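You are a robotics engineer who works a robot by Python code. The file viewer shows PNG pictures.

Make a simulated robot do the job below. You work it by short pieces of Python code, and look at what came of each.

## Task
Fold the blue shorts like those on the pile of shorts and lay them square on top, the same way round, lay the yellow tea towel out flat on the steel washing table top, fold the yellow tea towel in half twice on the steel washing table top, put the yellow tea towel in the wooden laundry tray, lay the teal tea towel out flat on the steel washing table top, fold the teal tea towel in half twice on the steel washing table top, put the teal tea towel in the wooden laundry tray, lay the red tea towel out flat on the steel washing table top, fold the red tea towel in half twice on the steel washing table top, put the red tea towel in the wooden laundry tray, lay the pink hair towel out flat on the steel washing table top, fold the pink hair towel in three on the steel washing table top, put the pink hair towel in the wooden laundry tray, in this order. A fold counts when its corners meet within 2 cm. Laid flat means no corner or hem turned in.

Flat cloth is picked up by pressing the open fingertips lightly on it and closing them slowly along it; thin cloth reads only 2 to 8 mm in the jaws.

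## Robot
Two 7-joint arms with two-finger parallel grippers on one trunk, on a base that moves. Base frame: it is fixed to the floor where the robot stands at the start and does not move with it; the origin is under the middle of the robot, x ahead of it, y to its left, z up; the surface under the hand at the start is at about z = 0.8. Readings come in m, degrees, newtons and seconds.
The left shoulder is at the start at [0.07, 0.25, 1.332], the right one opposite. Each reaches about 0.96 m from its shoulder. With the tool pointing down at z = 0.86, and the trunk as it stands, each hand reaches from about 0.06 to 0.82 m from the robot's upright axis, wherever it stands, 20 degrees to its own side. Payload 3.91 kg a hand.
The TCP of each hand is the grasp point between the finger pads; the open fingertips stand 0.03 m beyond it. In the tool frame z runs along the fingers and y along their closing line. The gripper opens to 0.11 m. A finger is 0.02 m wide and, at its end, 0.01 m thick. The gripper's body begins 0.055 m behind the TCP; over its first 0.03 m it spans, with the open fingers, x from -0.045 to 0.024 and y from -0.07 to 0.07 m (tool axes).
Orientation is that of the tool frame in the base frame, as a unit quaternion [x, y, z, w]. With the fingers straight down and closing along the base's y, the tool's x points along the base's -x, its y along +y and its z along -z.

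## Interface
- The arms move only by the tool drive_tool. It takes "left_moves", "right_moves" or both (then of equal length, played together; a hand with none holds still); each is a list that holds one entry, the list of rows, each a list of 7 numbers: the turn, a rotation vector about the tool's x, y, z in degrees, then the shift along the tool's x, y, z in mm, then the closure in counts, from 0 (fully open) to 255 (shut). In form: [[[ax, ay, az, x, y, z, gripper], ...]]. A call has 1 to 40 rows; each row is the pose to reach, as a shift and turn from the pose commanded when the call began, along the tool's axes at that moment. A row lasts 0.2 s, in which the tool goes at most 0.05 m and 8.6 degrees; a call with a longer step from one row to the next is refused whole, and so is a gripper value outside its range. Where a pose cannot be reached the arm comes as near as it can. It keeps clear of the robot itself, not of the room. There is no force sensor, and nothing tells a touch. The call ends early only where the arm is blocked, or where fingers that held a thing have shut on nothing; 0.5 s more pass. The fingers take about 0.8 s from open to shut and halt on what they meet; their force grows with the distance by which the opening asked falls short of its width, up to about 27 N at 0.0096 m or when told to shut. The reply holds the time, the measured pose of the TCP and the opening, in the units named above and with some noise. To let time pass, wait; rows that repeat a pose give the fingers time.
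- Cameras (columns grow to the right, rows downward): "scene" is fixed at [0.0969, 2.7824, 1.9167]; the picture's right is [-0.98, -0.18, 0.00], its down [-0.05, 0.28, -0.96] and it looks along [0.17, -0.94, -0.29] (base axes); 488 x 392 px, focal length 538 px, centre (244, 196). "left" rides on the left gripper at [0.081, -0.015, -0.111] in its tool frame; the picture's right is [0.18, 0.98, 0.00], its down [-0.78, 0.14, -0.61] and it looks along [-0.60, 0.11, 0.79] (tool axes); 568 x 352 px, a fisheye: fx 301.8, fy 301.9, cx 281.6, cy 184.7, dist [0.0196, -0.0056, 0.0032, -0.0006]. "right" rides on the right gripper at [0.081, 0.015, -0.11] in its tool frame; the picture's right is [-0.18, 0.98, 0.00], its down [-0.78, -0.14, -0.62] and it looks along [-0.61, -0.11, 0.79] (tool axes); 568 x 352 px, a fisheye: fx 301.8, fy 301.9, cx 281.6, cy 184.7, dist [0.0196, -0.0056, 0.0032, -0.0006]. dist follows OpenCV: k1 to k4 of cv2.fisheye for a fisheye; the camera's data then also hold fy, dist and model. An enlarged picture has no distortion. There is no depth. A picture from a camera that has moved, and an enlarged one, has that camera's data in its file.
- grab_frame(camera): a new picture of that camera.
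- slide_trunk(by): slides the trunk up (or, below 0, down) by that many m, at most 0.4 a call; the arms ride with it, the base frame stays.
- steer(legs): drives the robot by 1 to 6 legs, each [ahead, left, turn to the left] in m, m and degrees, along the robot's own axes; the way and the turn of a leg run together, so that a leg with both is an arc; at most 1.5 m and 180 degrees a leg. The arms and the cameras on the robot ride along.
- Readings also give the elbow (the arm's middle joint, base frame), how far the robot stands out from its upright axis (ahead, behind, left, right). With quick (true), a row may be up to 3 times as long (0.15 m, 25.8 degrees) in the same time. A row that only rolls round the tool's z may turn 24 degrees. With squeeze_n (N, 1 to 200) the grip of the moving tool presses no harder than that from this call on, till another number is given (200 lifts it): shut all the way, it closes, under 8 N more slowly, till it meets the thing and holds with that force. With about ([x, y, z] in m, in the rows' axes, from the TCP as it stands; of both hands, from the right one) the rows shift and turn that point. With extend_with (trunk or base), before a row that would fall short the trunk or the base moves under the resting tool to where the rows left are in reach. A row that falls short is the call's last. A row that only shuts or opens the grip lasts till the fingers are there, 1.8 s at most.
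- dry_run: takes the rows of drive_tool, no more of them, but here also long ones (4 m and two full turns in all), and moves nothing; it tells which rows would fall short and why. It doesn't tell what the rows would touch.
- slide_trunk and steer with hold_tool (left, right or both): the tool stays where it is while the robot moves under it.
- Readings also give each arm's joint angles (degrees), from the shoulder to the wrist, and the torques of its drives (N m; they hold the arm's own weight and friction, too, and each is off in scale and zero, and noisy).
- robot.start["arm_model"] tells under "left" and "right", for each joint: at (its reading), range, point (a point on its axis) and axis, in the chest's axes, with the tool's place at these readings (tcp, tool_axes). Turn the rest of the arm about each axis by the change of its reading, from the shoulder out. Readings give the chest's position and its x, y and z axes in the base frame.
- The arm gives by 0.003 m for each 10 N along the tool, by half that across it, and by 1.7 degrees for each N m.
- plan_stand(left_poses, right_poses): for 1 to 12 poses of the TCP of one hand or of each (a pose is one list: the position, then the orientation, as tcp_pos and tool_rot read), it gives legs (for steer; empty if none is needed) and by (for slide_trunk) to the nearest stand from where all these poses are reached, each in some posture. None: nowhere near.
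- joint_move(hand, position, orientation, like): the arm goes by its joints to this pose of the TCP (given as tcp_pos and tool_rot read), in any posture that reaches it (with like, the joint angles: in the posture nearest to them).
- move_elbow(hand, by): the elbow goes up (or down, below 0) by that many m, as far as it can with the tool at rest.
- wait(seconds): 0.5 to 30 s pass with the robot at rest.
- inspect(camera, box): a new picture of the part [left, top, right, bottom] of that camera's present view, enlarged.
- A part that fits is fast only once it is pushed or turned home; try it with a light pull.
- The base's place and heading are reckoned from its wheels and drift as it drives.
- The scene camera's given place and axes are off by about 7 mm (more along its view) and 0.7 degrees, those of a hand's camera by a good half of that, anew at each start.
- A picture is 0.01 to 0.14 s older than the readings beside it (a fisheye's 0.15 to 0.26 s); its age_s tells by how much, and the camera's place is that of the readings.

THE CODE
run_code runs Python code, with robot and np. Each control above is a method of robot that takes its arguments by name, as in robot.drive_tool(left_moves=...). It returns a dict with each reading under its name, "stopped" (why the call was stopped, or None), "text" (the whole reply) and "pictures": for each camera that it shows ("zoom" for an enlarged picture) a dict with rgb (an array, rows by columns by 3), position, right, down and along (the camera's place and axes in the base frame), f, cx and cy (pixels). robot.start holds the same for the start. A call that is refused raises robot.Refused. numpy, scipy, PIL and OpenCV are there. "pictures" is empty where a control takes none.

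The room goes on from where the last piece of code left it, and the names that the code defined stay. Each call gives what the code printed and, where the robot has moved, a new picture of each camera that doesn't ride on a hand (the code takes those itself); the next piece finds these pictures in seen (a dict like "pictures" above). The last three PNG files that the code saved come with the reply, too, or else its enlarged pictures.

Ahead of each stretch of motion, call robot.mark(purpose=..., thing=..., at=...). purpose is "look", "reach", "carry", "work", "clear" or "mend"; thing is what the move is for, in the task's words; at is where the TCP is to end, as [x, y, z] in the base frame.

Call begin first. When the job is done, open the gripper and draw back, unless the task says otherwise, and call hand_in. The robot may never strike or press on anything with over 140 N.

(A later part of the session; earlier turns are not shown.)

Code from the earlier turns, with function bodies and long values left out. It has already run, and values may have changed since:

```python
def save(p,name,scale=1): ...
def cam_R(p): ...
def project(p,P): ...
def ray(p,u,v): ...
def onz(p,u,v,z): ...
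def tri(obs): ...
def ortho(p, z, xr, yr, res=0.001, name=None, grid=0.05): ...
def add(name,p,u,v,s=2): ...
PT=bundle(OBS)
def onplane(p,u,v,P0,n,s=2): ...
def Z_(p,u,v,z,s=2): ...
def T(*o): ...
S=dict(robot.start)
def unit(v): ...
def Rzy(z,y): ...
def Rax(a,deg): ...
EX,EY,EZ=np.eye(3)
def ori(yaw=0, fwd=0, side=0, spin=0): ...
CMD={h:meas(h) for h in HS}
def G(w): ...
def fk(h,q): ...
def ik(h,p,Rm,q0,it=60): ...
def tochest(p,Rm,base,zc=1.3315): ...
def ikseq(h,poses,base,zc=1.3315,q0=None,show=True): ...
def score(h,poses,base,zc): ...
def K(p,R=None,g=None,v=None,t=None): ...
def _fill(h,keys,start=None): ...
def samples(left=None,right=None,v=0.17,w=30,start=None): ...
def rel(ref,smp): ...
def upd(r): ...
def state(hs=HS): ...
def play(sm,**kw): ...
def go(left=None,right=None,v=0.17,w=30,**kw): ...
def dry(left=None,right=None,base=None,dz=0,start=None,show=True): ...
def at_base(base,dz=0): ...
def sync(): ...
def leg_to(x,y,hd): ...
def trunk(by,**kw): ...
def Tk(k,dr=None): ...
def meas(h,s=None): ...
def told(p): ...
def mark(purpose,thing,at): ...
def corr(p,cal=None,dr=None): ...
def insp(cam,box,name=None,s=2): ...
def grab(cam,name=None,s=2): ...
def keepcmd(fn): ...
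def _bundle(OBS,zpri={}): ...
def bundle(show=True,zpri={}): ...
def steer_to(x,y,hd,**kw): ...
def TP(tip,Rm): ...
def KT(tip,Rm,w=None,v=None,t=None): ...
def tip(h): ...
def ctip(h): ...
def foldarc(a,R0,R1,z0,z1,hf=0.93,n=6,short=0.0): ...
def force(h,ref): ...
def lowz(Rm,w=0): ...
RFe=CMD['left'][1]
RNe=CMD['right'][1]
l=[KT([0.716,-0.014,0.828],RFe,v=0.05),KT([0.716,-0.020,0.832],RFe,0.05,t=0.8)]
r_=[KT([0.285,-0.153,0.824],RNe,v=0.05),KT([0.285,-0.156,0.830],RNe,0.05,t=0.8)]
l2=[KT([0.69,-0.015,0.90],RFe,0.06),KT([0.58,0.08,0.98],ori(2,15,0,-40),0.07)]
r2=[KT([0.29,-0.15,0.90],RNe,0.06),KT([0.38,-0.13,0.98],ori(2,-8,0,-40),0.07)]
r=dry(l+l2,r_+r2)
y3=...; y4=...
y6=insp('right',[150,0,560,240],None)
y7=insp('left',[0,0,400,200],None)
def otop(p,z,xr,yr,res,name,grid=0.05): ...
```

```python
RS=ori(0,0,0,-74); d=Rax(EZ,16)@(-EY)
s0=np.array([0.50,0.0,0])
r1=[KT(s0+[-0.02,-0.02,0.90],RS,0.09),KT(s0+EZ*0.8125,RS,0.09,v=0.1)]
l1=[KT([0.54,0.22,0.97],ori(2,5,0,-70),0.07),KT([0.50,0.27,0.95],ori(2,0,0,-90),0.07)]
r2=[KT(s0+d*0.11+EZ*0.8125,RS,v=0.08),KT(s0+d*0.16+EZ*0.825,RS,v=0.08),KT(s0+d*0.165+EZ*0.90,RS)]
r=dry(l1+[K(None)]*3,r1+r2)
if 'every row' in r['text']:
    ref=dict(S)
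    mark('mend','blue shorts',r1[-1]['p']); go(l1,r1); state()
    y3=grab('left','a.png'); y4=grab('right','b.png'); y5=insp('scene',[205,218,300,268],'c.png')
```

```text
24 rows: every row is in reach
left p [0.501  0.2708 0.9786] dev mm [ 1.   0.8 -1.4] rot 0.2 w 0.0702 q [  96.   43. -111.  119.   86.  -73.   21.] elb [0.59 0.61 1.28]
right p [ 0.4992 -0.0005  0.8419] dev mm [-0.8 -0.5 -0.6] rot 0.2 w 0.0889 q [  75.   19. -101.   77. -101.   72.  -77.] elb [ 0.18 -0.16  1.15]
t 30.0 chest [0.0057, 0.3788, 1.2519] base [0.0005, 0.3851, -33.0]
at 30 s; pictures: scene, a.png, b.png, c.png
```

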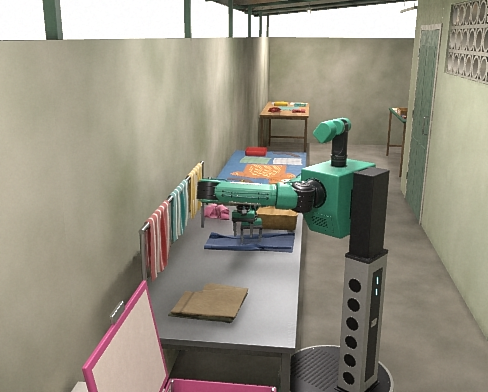

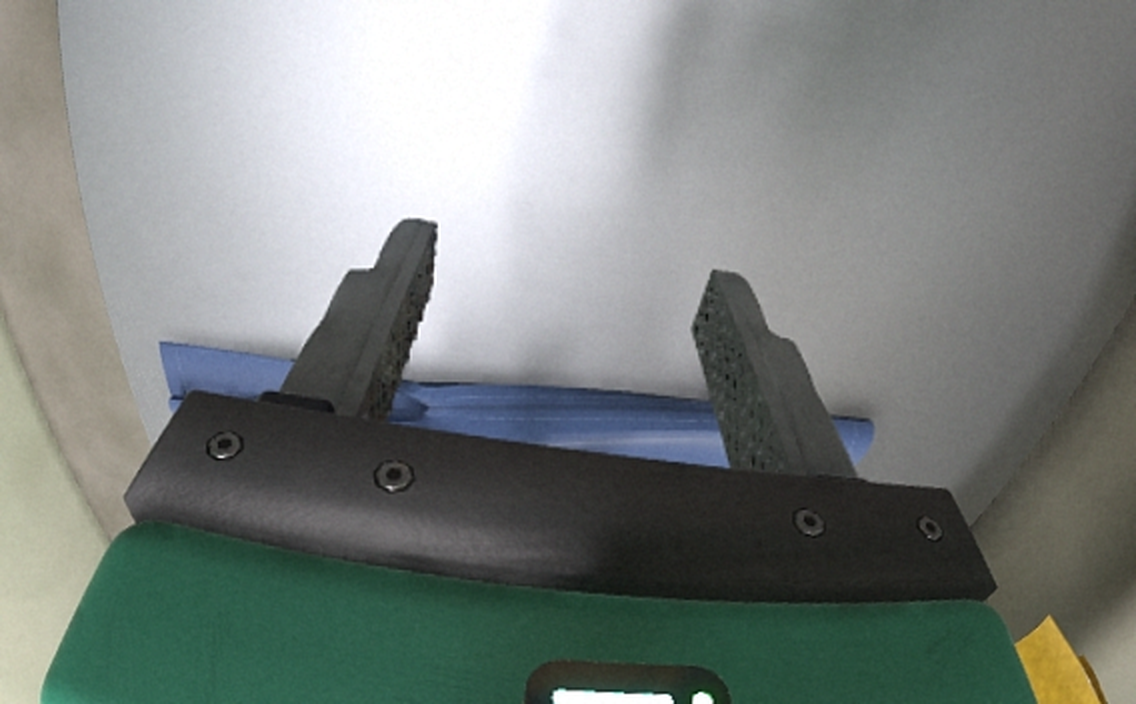

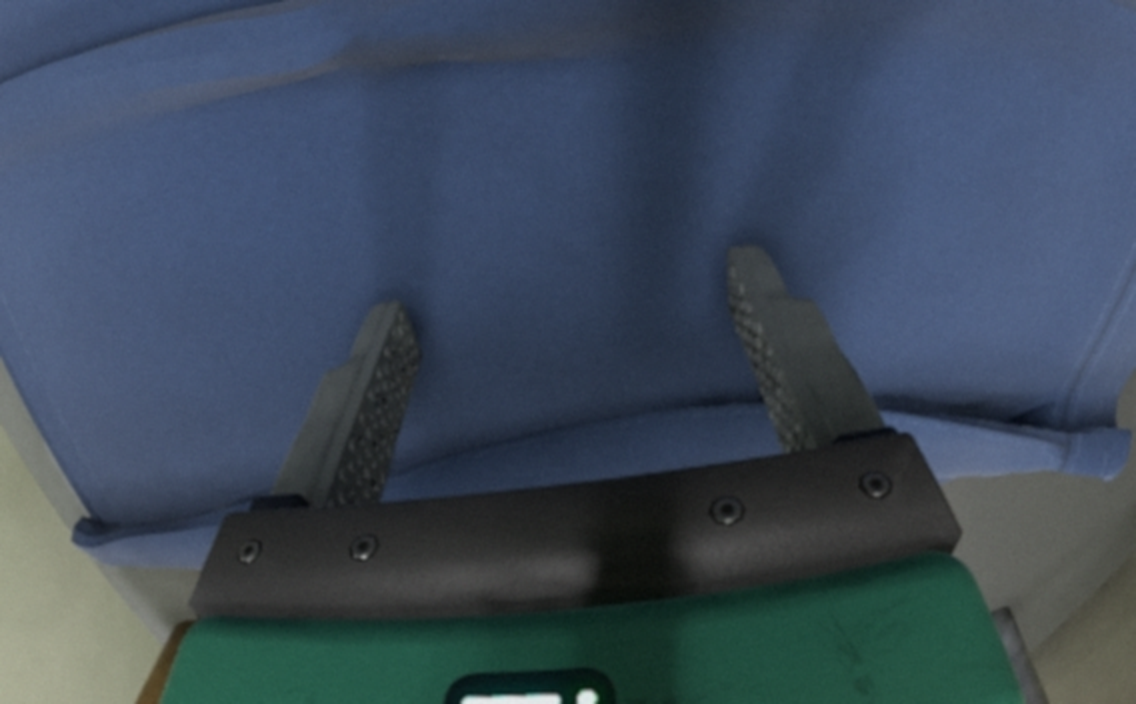

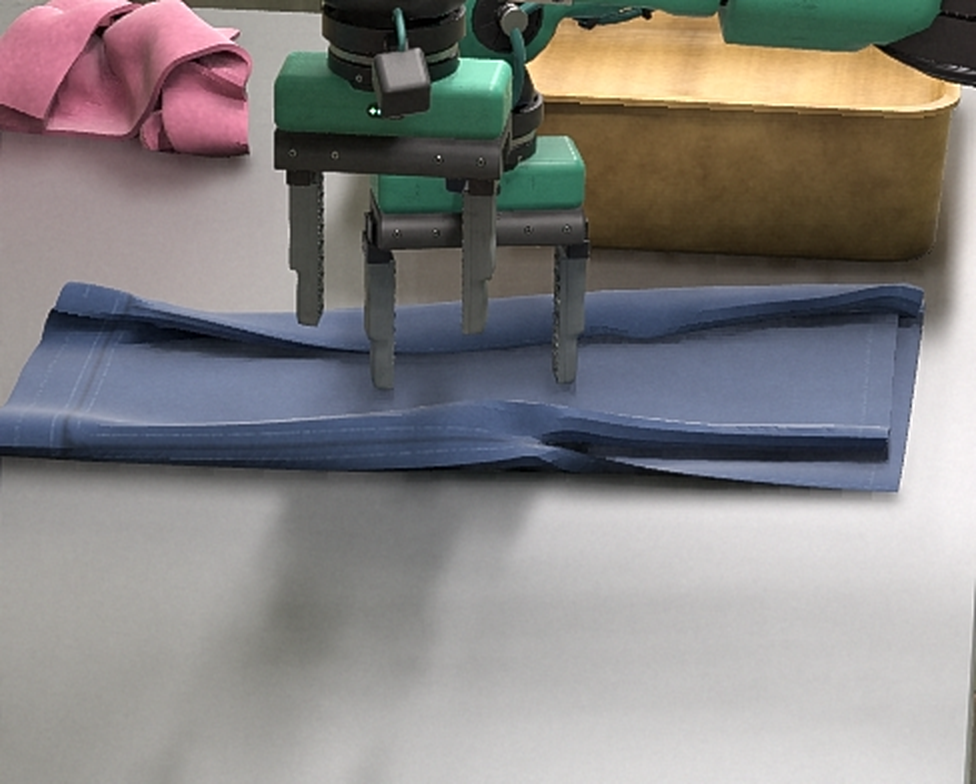

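```python
y6=insp('left',[60,150,160,230],'a.png')
go(None,r2); state(['right'])
y4=grab('right','b.png'); y5=insp('scene',[205,218,300,268],'c.png')
```

```text
right p [ 0.5444 -0.1594  0.9293] dev mm [-1.  -0.8 -0.7] rot 0.3 w 0.0889 q [  82.   20.  -95.   57.  -92.   78. -102.] elb [ 0.18 -0.17  1.2 ]
t 33.1 chest [0.0057, 0.3785, 1.2519] base [0.0005, 0.3851, -33.0]
at 33 s; pictures: scene, a.png, b.png, c.png
```

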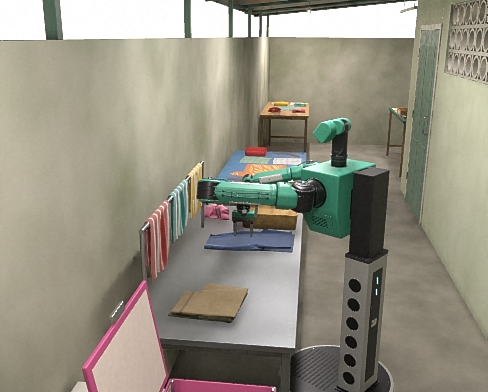

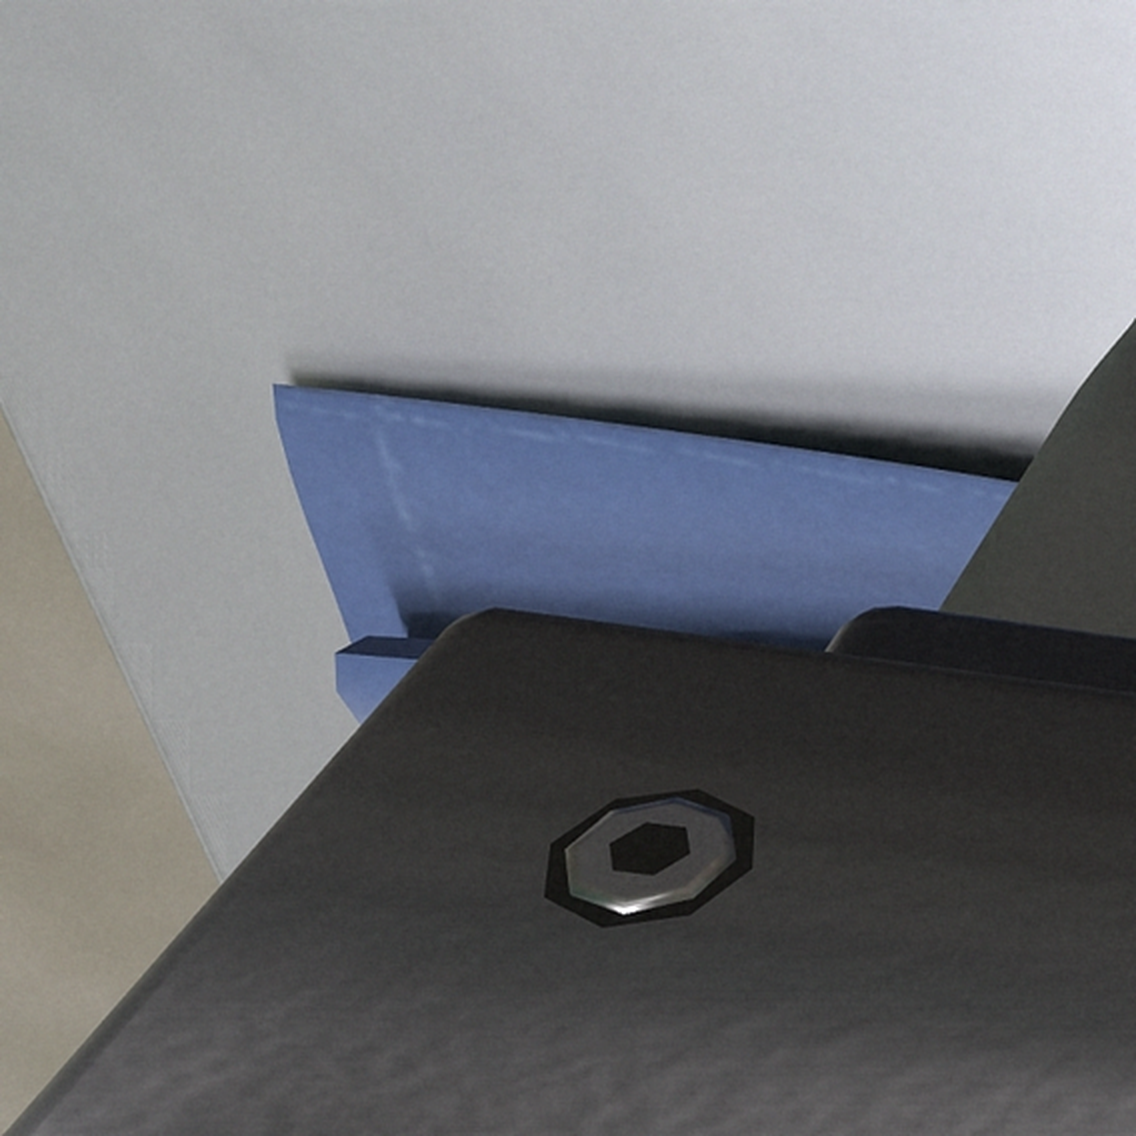

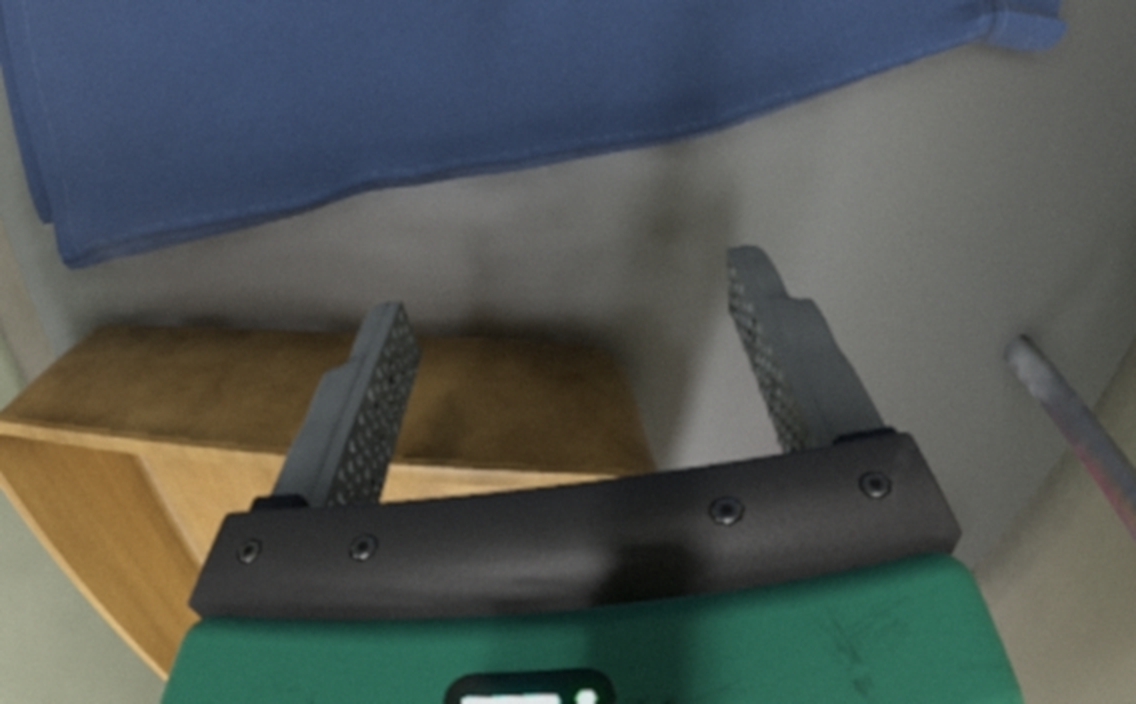

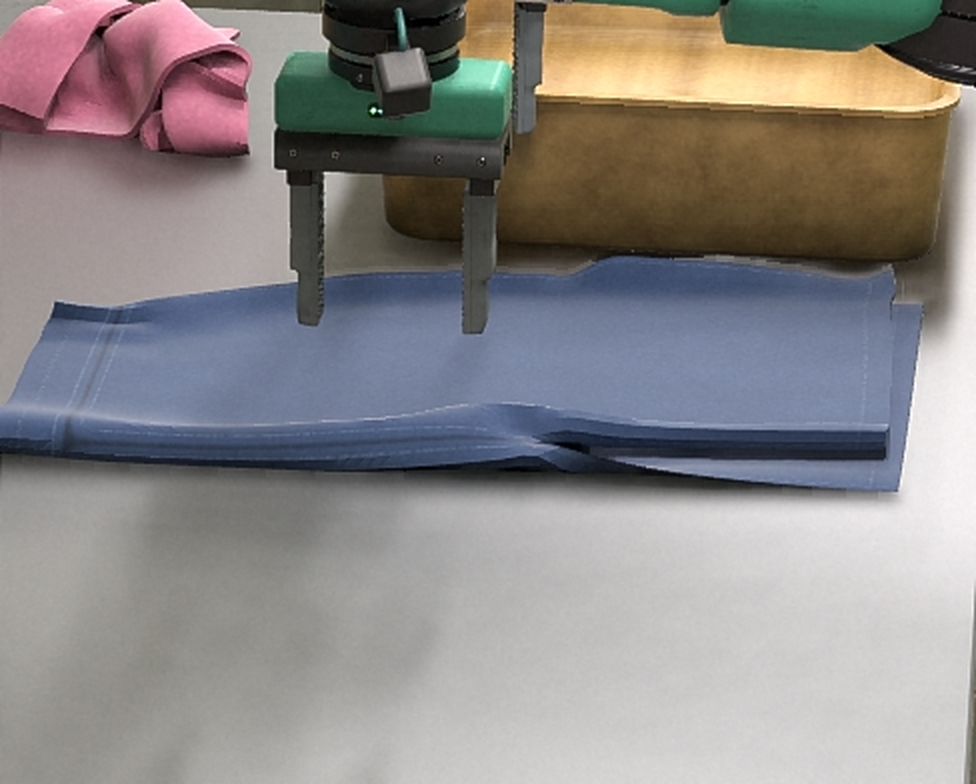

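```python
y6=insp('right',[0,0,300,170],'c.png'); y7=insp('right',[300,0,568,120])
im=np.maximum(otop(y6,0.812,(0.2,0.8),(-0.26,0.2),0.0006,'a.png'),otop(y7,0.812,(0.2,0.8),(-0.26,0.2),0.0006,'b.png'))
print('upper',Z_(y4,68,266,0.812),'lower',Z_(y4,43,222,0.808))
print('scene upper',Z_(y5,891,266,0.82),'lower',Z_(y5,922,305,0.808))
print(T((y4,68,266),(y5,891,268)),T((y4,43,222),(y5,922,305)))
print('inner up',T((y6_:=y3,170,402),(y5,886,440)),'inner low',T((y3,161,342),(y5,896,490)))
```

```text
upper [ 0.283  -0.2061  0.812 ] lower [ 0.2691 -0.1812  0.808 ]
scene upper [ 0.2913 -0.1989  0.82  ] lower [ 0.2713 -0.1703  0.808 ]
(array([ 0.291 , -0.2017,  0.8184]), [0.0008, 0.0008]) (array([ 0.2706, -0.1804,  0.8064]), [0.0024, 0.0024])
inner up (array([0.2727, 0.0606, 0.8212]), [0.0036, 0.0036]) inner low (array([0.2651, 0.0986, 0.8072]), [0.0019, 0.0019])
at 33 s; pictures: c.png, a.png, b.png
```

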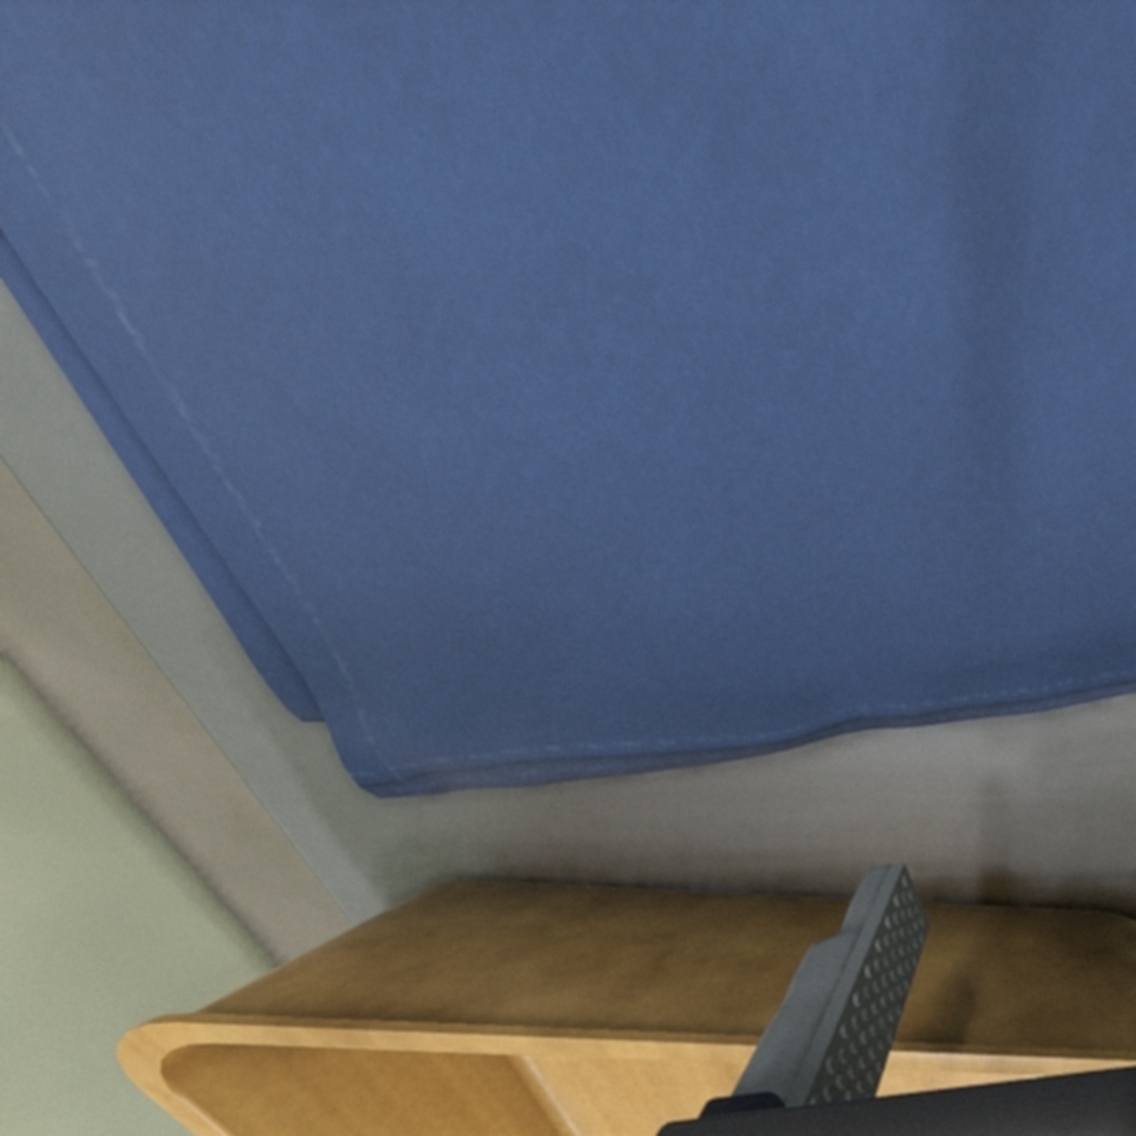

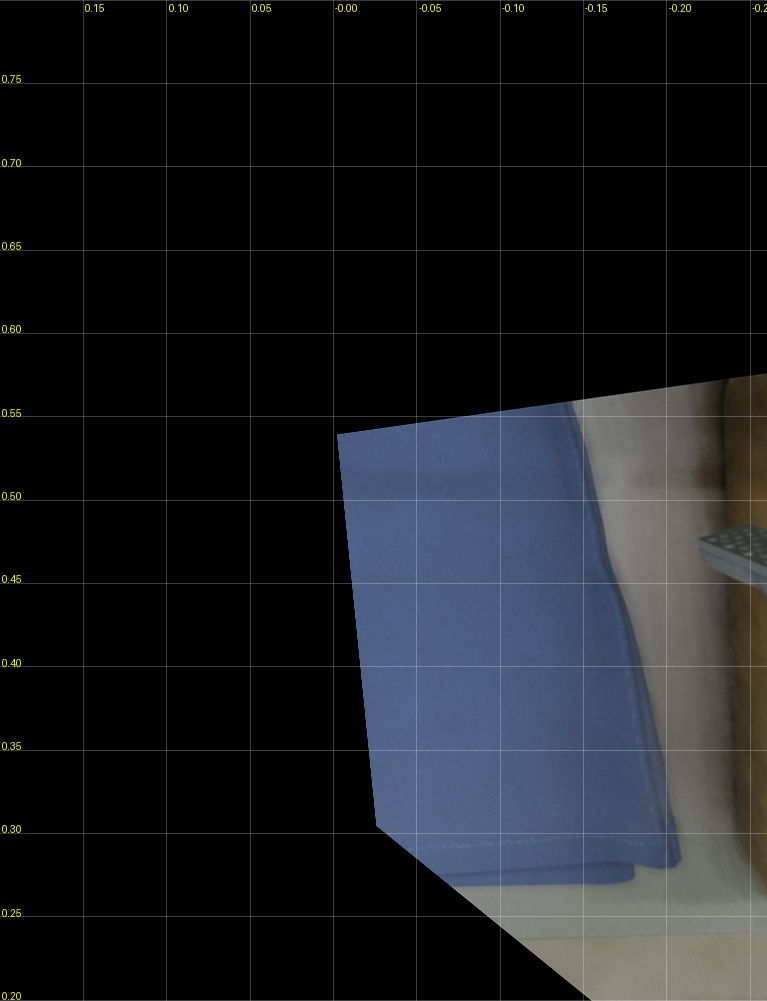

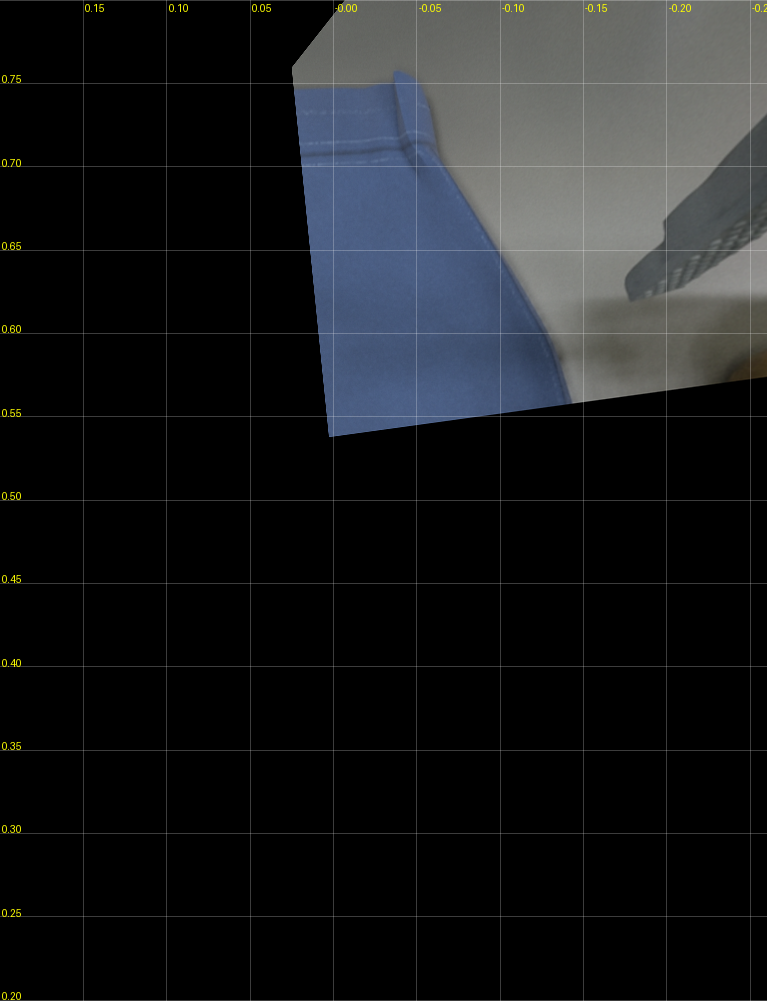

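```python
R0=ori(3,0)
l1=[KT([0.39,0.12,0.90],ori(3,0,0,-20),0.045),KT([0.355,0.066,0.845],R0,0.042)]
r=dry(l1+[KT([0.355,0.066,0.813],R0),KT([0.35,0.095,0.82],R0)],None)
if 'every row' in r['text']:
    mark('mend','blue shorts',TP([0.355,0.066,0.813],R0)); go(l1,None); state(['left'])
    y3=grab('left','a.png'); y5=insp('scene',[225,218,300,268],'c.png')
    otop(y3,0.818,(0.22,0.5),(-0.06,0.18),0.0003,'b.png',0.02)
```

```text
17 rows: every row is in reach
left p [0.3555 0.0655 0.8734] dev mm [ 0.5 -0.5 -1.6] rot 0.5 w 0.0433 q [  81.    6. -108.   95.   79.  -72.  129.] elb [0.54 0.36 1.18]
t 36.6 chest [0.0052, 0.377, 1.2511] base [0.0005, 0.3851, -33.0]
at 37 s; pictures: scene, a.png, c.png, b.png
```

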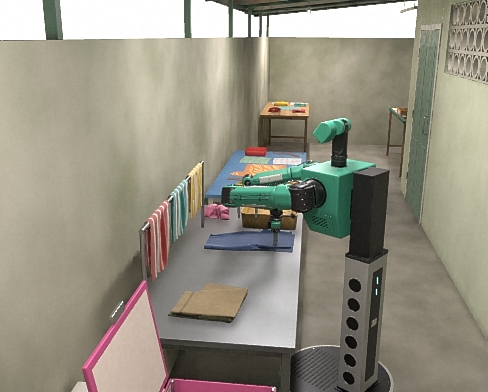

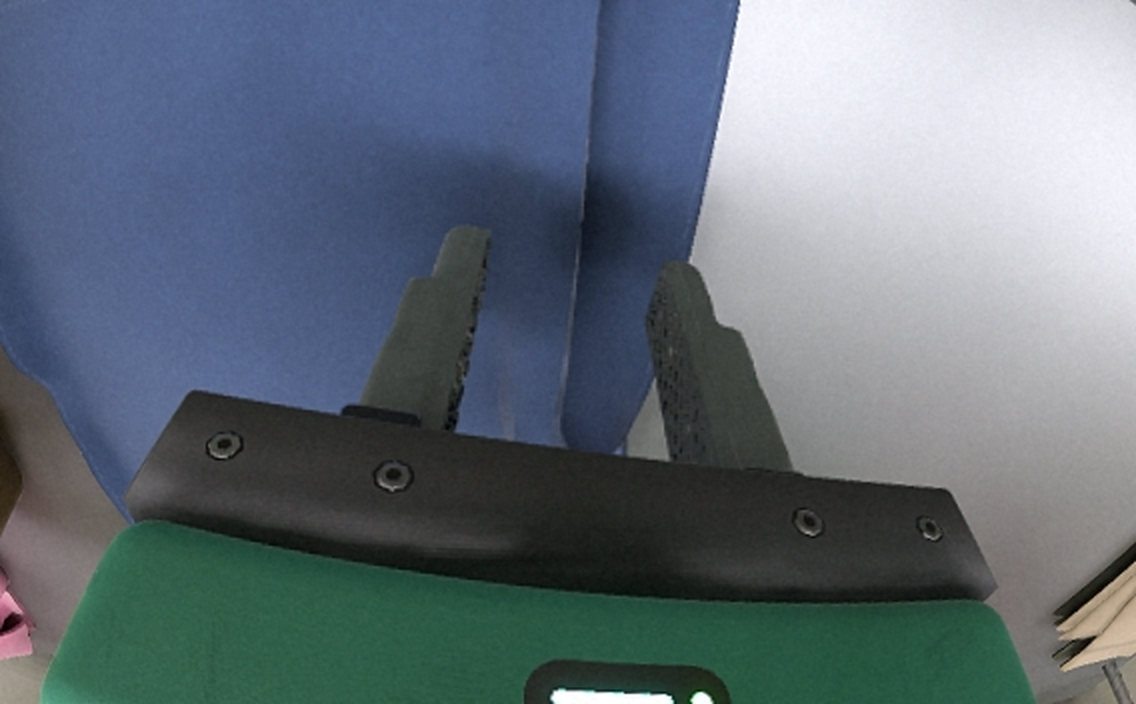

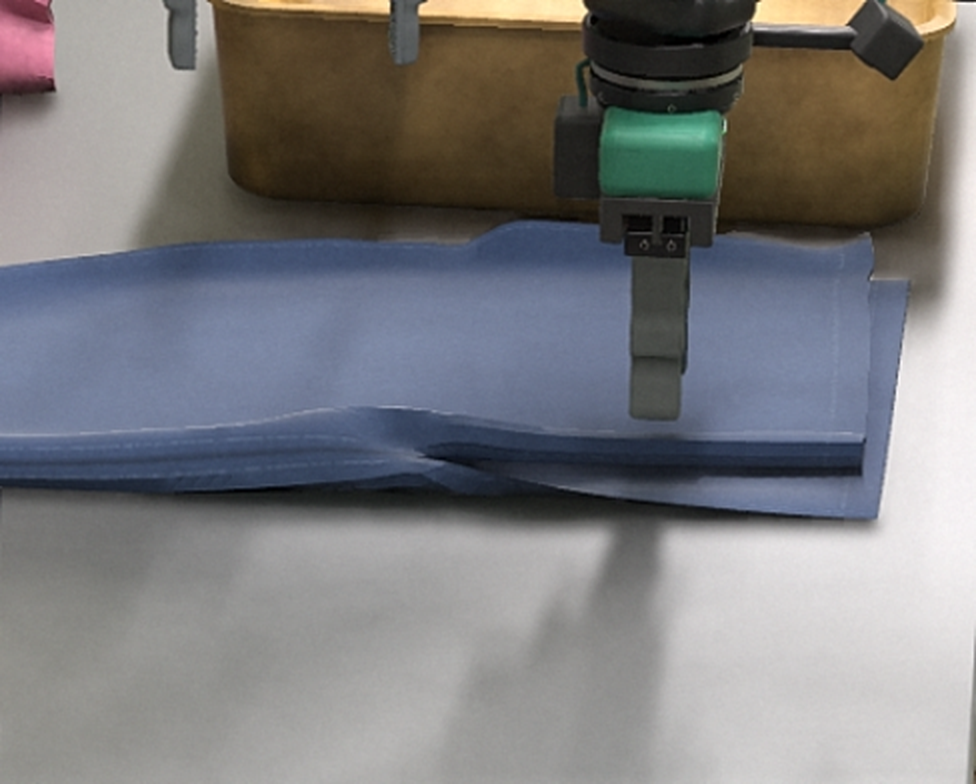

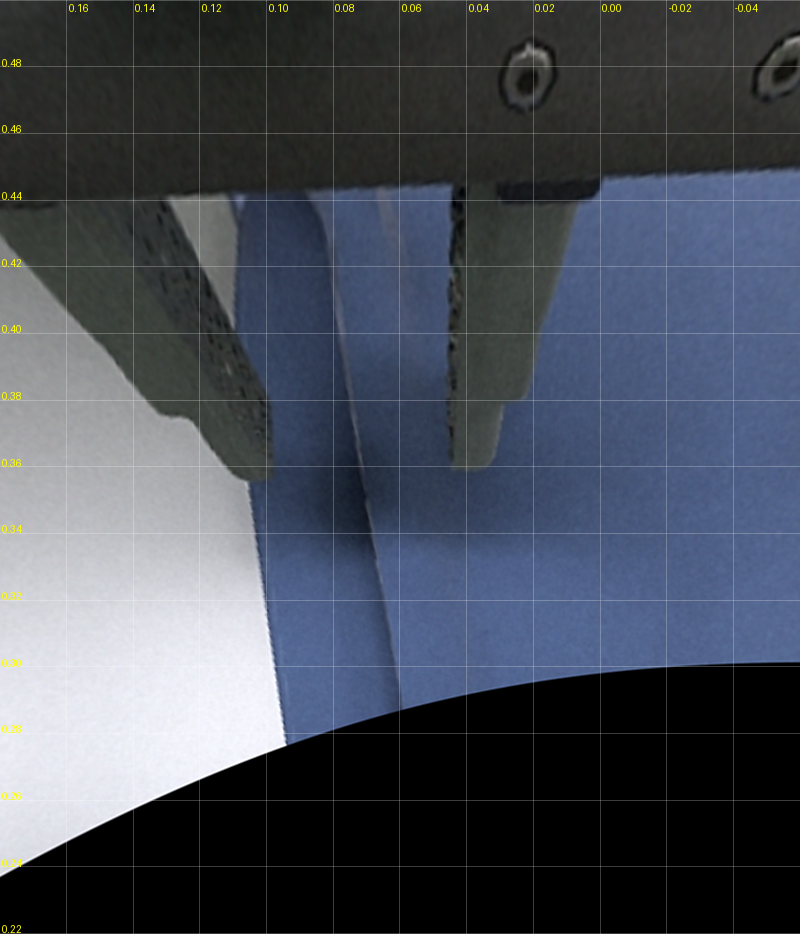

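```python
R0=ori(8,0); ref=dict(S)
go([KT([0.355,0.057,0.8125],R0,0.043,v=0.05)],None); print(force('left',ref)); state(['left'])
ok=go([KT([0.355,0.061,0.8125],R0,0,t=1.2),K(None,t=0.2)],None); state(['left'])
y3=grab('left','a.png'); y5=insp('scene',[225,218,300,268],'c.png')
```

```text
[1.1 2.3 2.3]
left p [0.3553 0.0563 0.8412] dev mm [ 0.3 -0.7 -1.3] rot 0.4 w 0.0433 q [  78.    4. -109.   91.   77.  -71.  132.] elb [0.53 0.35 1.16]
t 37.8 chest [0.0051, 0.3773, 1.251] base [0.0005, 0.3851, -33.0]
left p [0.3551 0.061  0.8414] dev mm [ 0.1  0.  -1.1] rot 0.3 w 0.0097 q [  79.    4. -110.   92.   77.  -70.  132.] elb [0.53 0.35 1.17]
t 40.3 chest [0.0051, 0.3772, 1.2512] base [0.0005, 0.3851, -33.0]
at 40 s; pictures: scene, a.png, c.png
```

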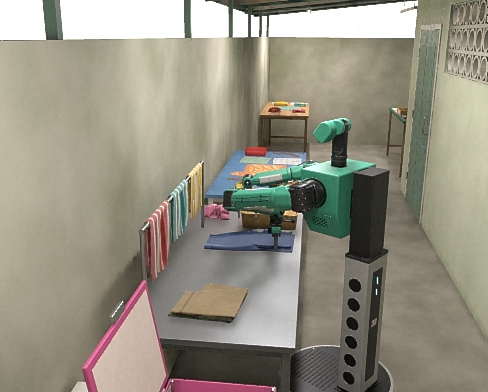

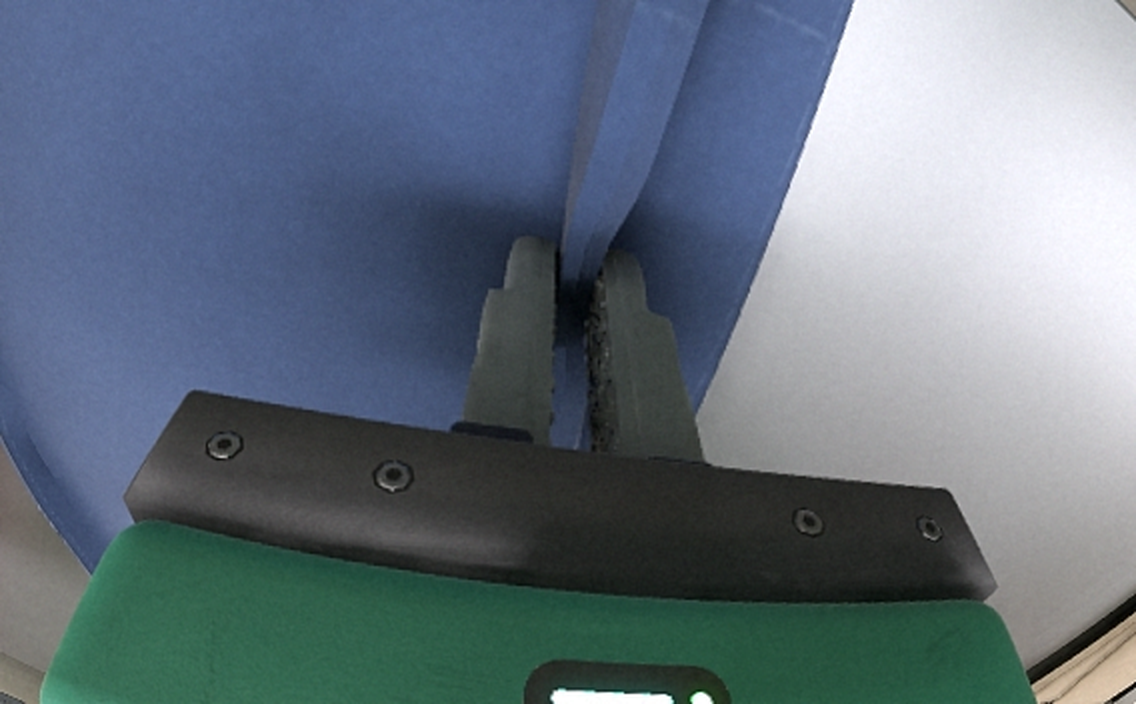

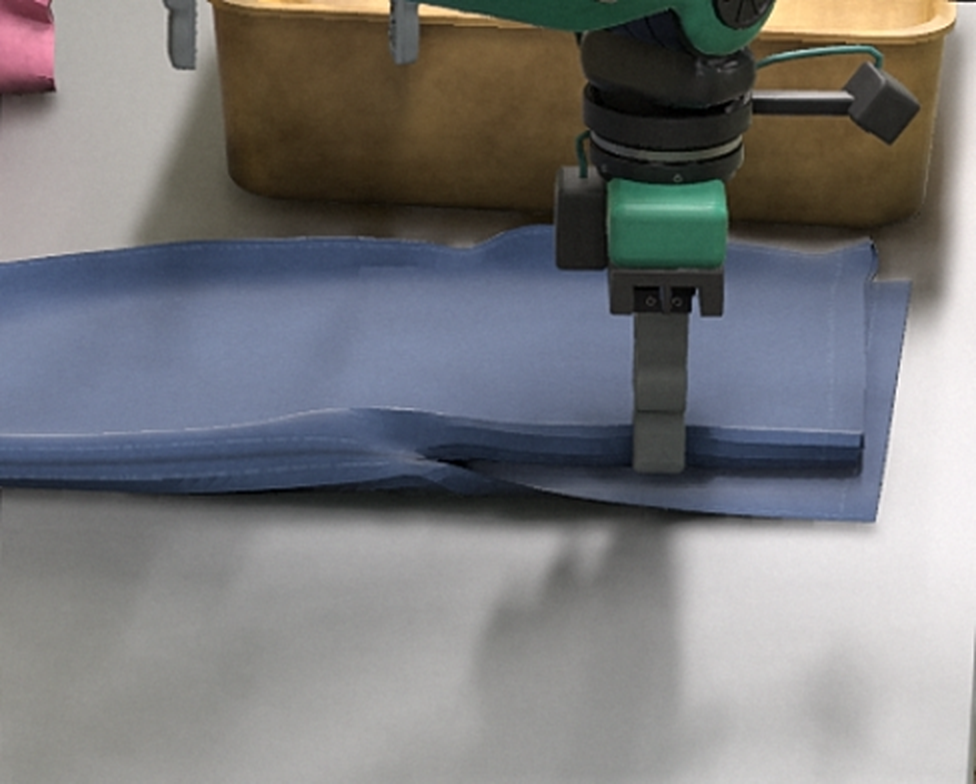

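```python
go([KT([0.353,0.068,0.824],R0,v=0.03),KT([0.347,0.083,0.826],R0,v=0.03)],None); state(['left'])
y3=insp('left',[200,0,460,180],'a.png'); y5=insp('scene',[225,218,300,268],'c.png'); y6=insp('right',[0,0,300,170]); otop(y6,0.812,(0.24,0.54),(-0.26,0.0),0.0003,'b.png',0.02)
```

```text
left p [0.3473 0.0832 0.8543] dev mm [ 0.3  0.2 -1.7] rot 0.3 w 0.0097 q [  80.    7. -110.   97.   76.  -71.  136.] elb [0.54 0.36 1.17]
t 41.7 chest [0.0052, 0.3774, 1.2511] base [0.0005, 0.3851, -33.0]
at 42 s; pictures: scene, a.png, c.png, b.png
```

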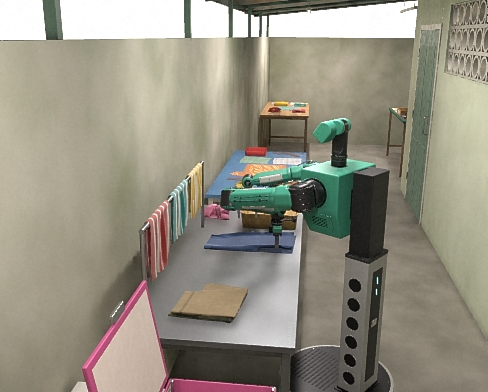

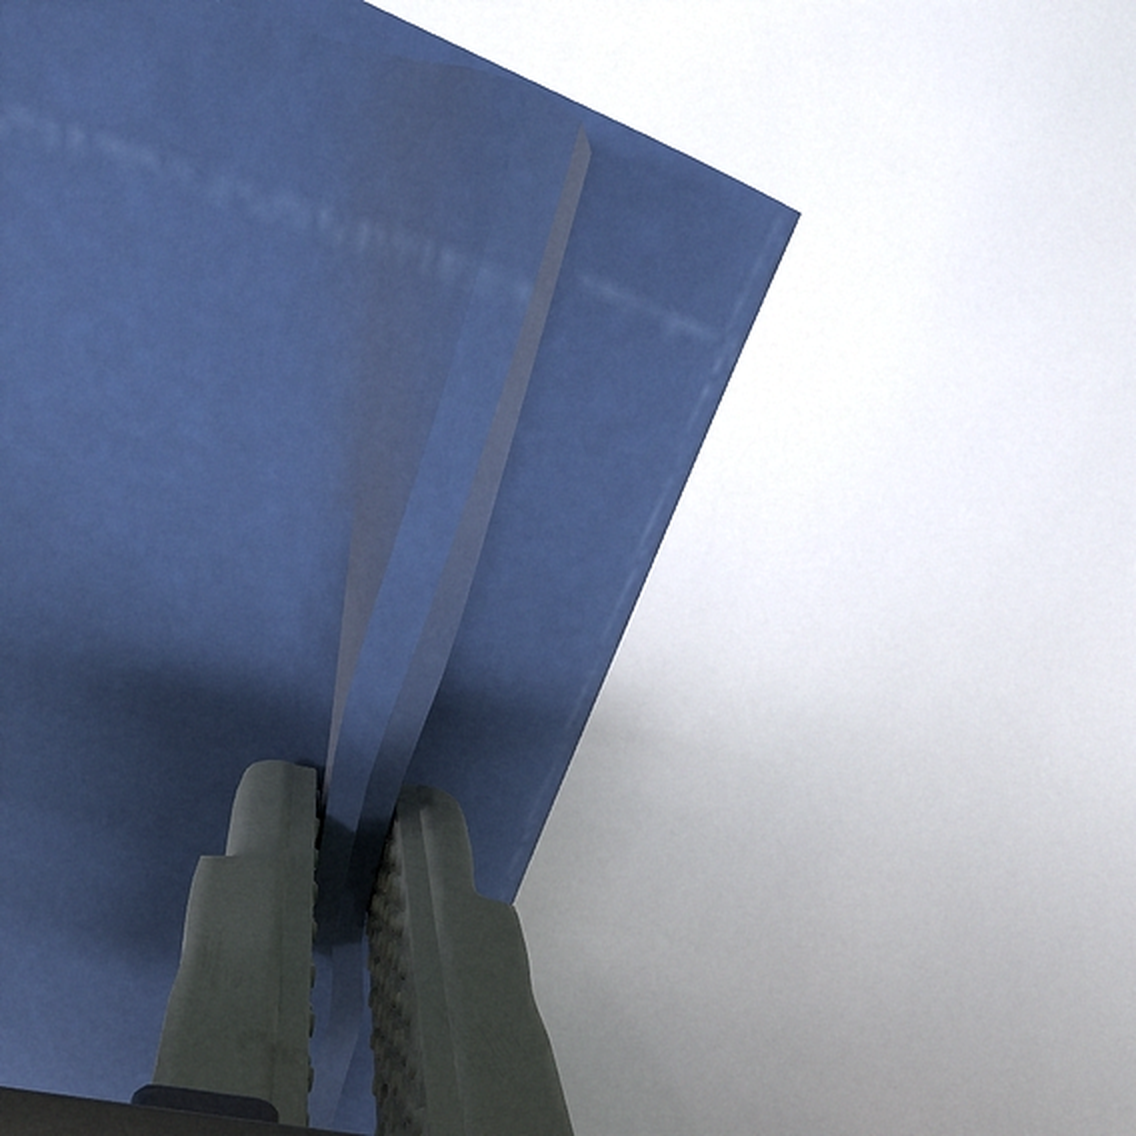

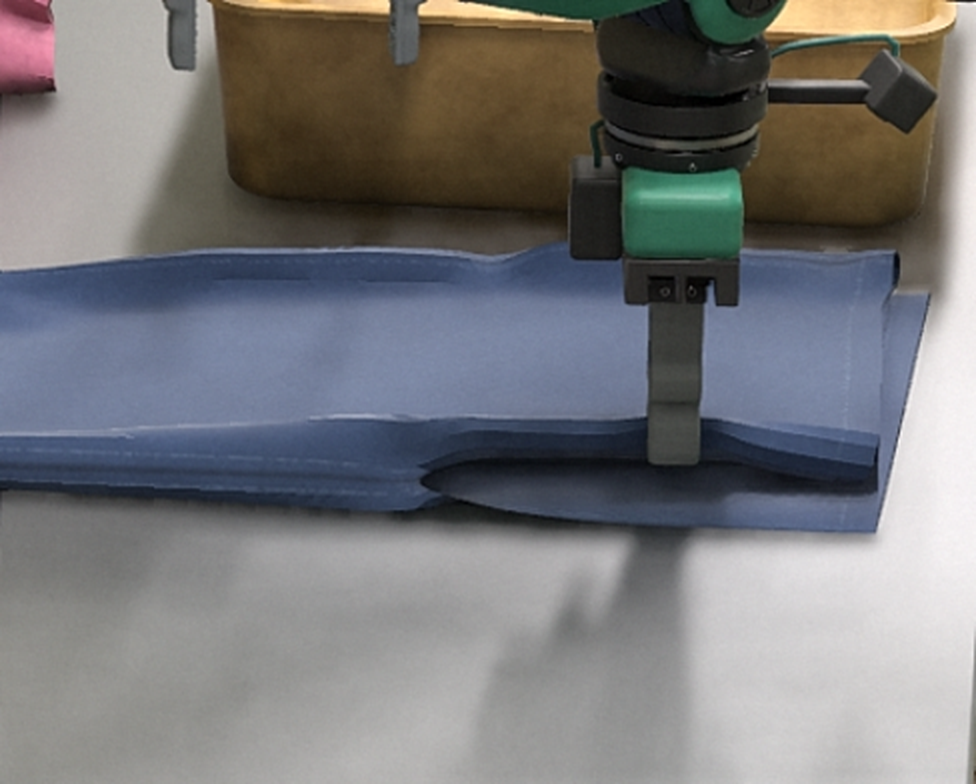

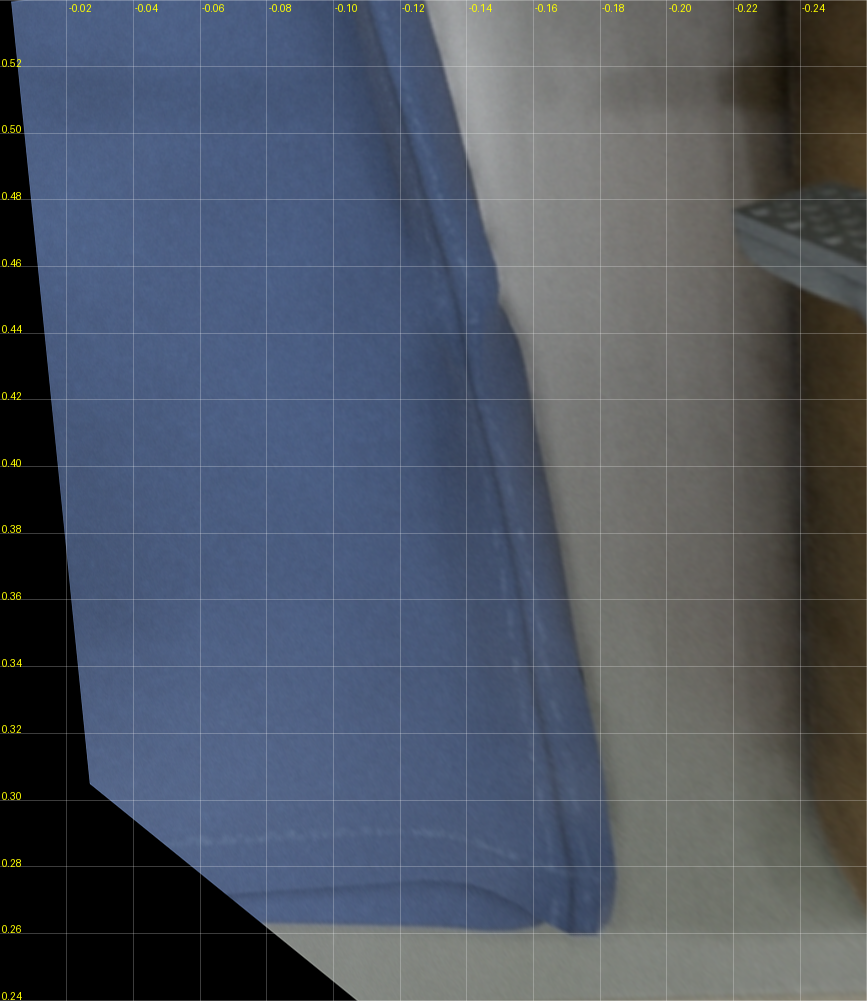

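```python
RCl=ori(2,0,-10,-90); RCr=ori(2,0,0,-90)
l1=[KT([0.347,0.086,0.817],R0,v=0.03),KT([0.347,0.088,0.819],R0,0.035,t=0.6)]
l2=[KT([0.36,0.09,0.87],R0,0.045),KT([0.46,0.085,0.90],RCl,0.07)]
r2=[KT([0.51,-0.14,0.90],ori(2,0,0,-82),0.08),KT([0.465,-0.105,0.90],RCr,0.07)]
r=dry(l2+[KT([0.465,0.075,0.81],RCl)],r2+[KT([0.465,-0.105,0.81],RCr)])
if 'every row' in r['text']:
    go(l1,None)
    mark('reach','blue shorts',TP([0.465,0.075,0.81],RCl)); go(l2,r2,w=40); state()
    y3=insp('left',[0,0,568,250]); y4=insp('right',[0,0,568,250]); y5=insp('scene',[195,205,305,280],'c.png')
    otop(y3,0.815,(0.2,0.8),(-0.26,0.2),0.0006,'a.png');otop(y4,0.815,(0.2,0.8),(-0.26,0.2),0.0006,'b.png')
```

```text
21 rows: every row is in reach
left p [0.46   0.0904 0.9279] dev mm [ 0.2  0.1 -1.6] rot 0.1 w 0.0702 q [  90.   19. -111.  100.   81.  -61.   29.] elb [0.58 0.44 1.25]
right p [ 0.4639 -0.1056  0.9289] dev mm [-1.1 -0.6 -1.1] rot 0.2 w 0.071 q [ 83.  31. -98.  83. -95.  77. -72.] elb [ 0.11 -0.22  1.2 ]
t 47.1 chest [0.0051, 0.3774, 1.2519] base [0.0005, 0.3851, -33.0]
at 47 s; pictures: scene, c.png, a.png, b.png
```

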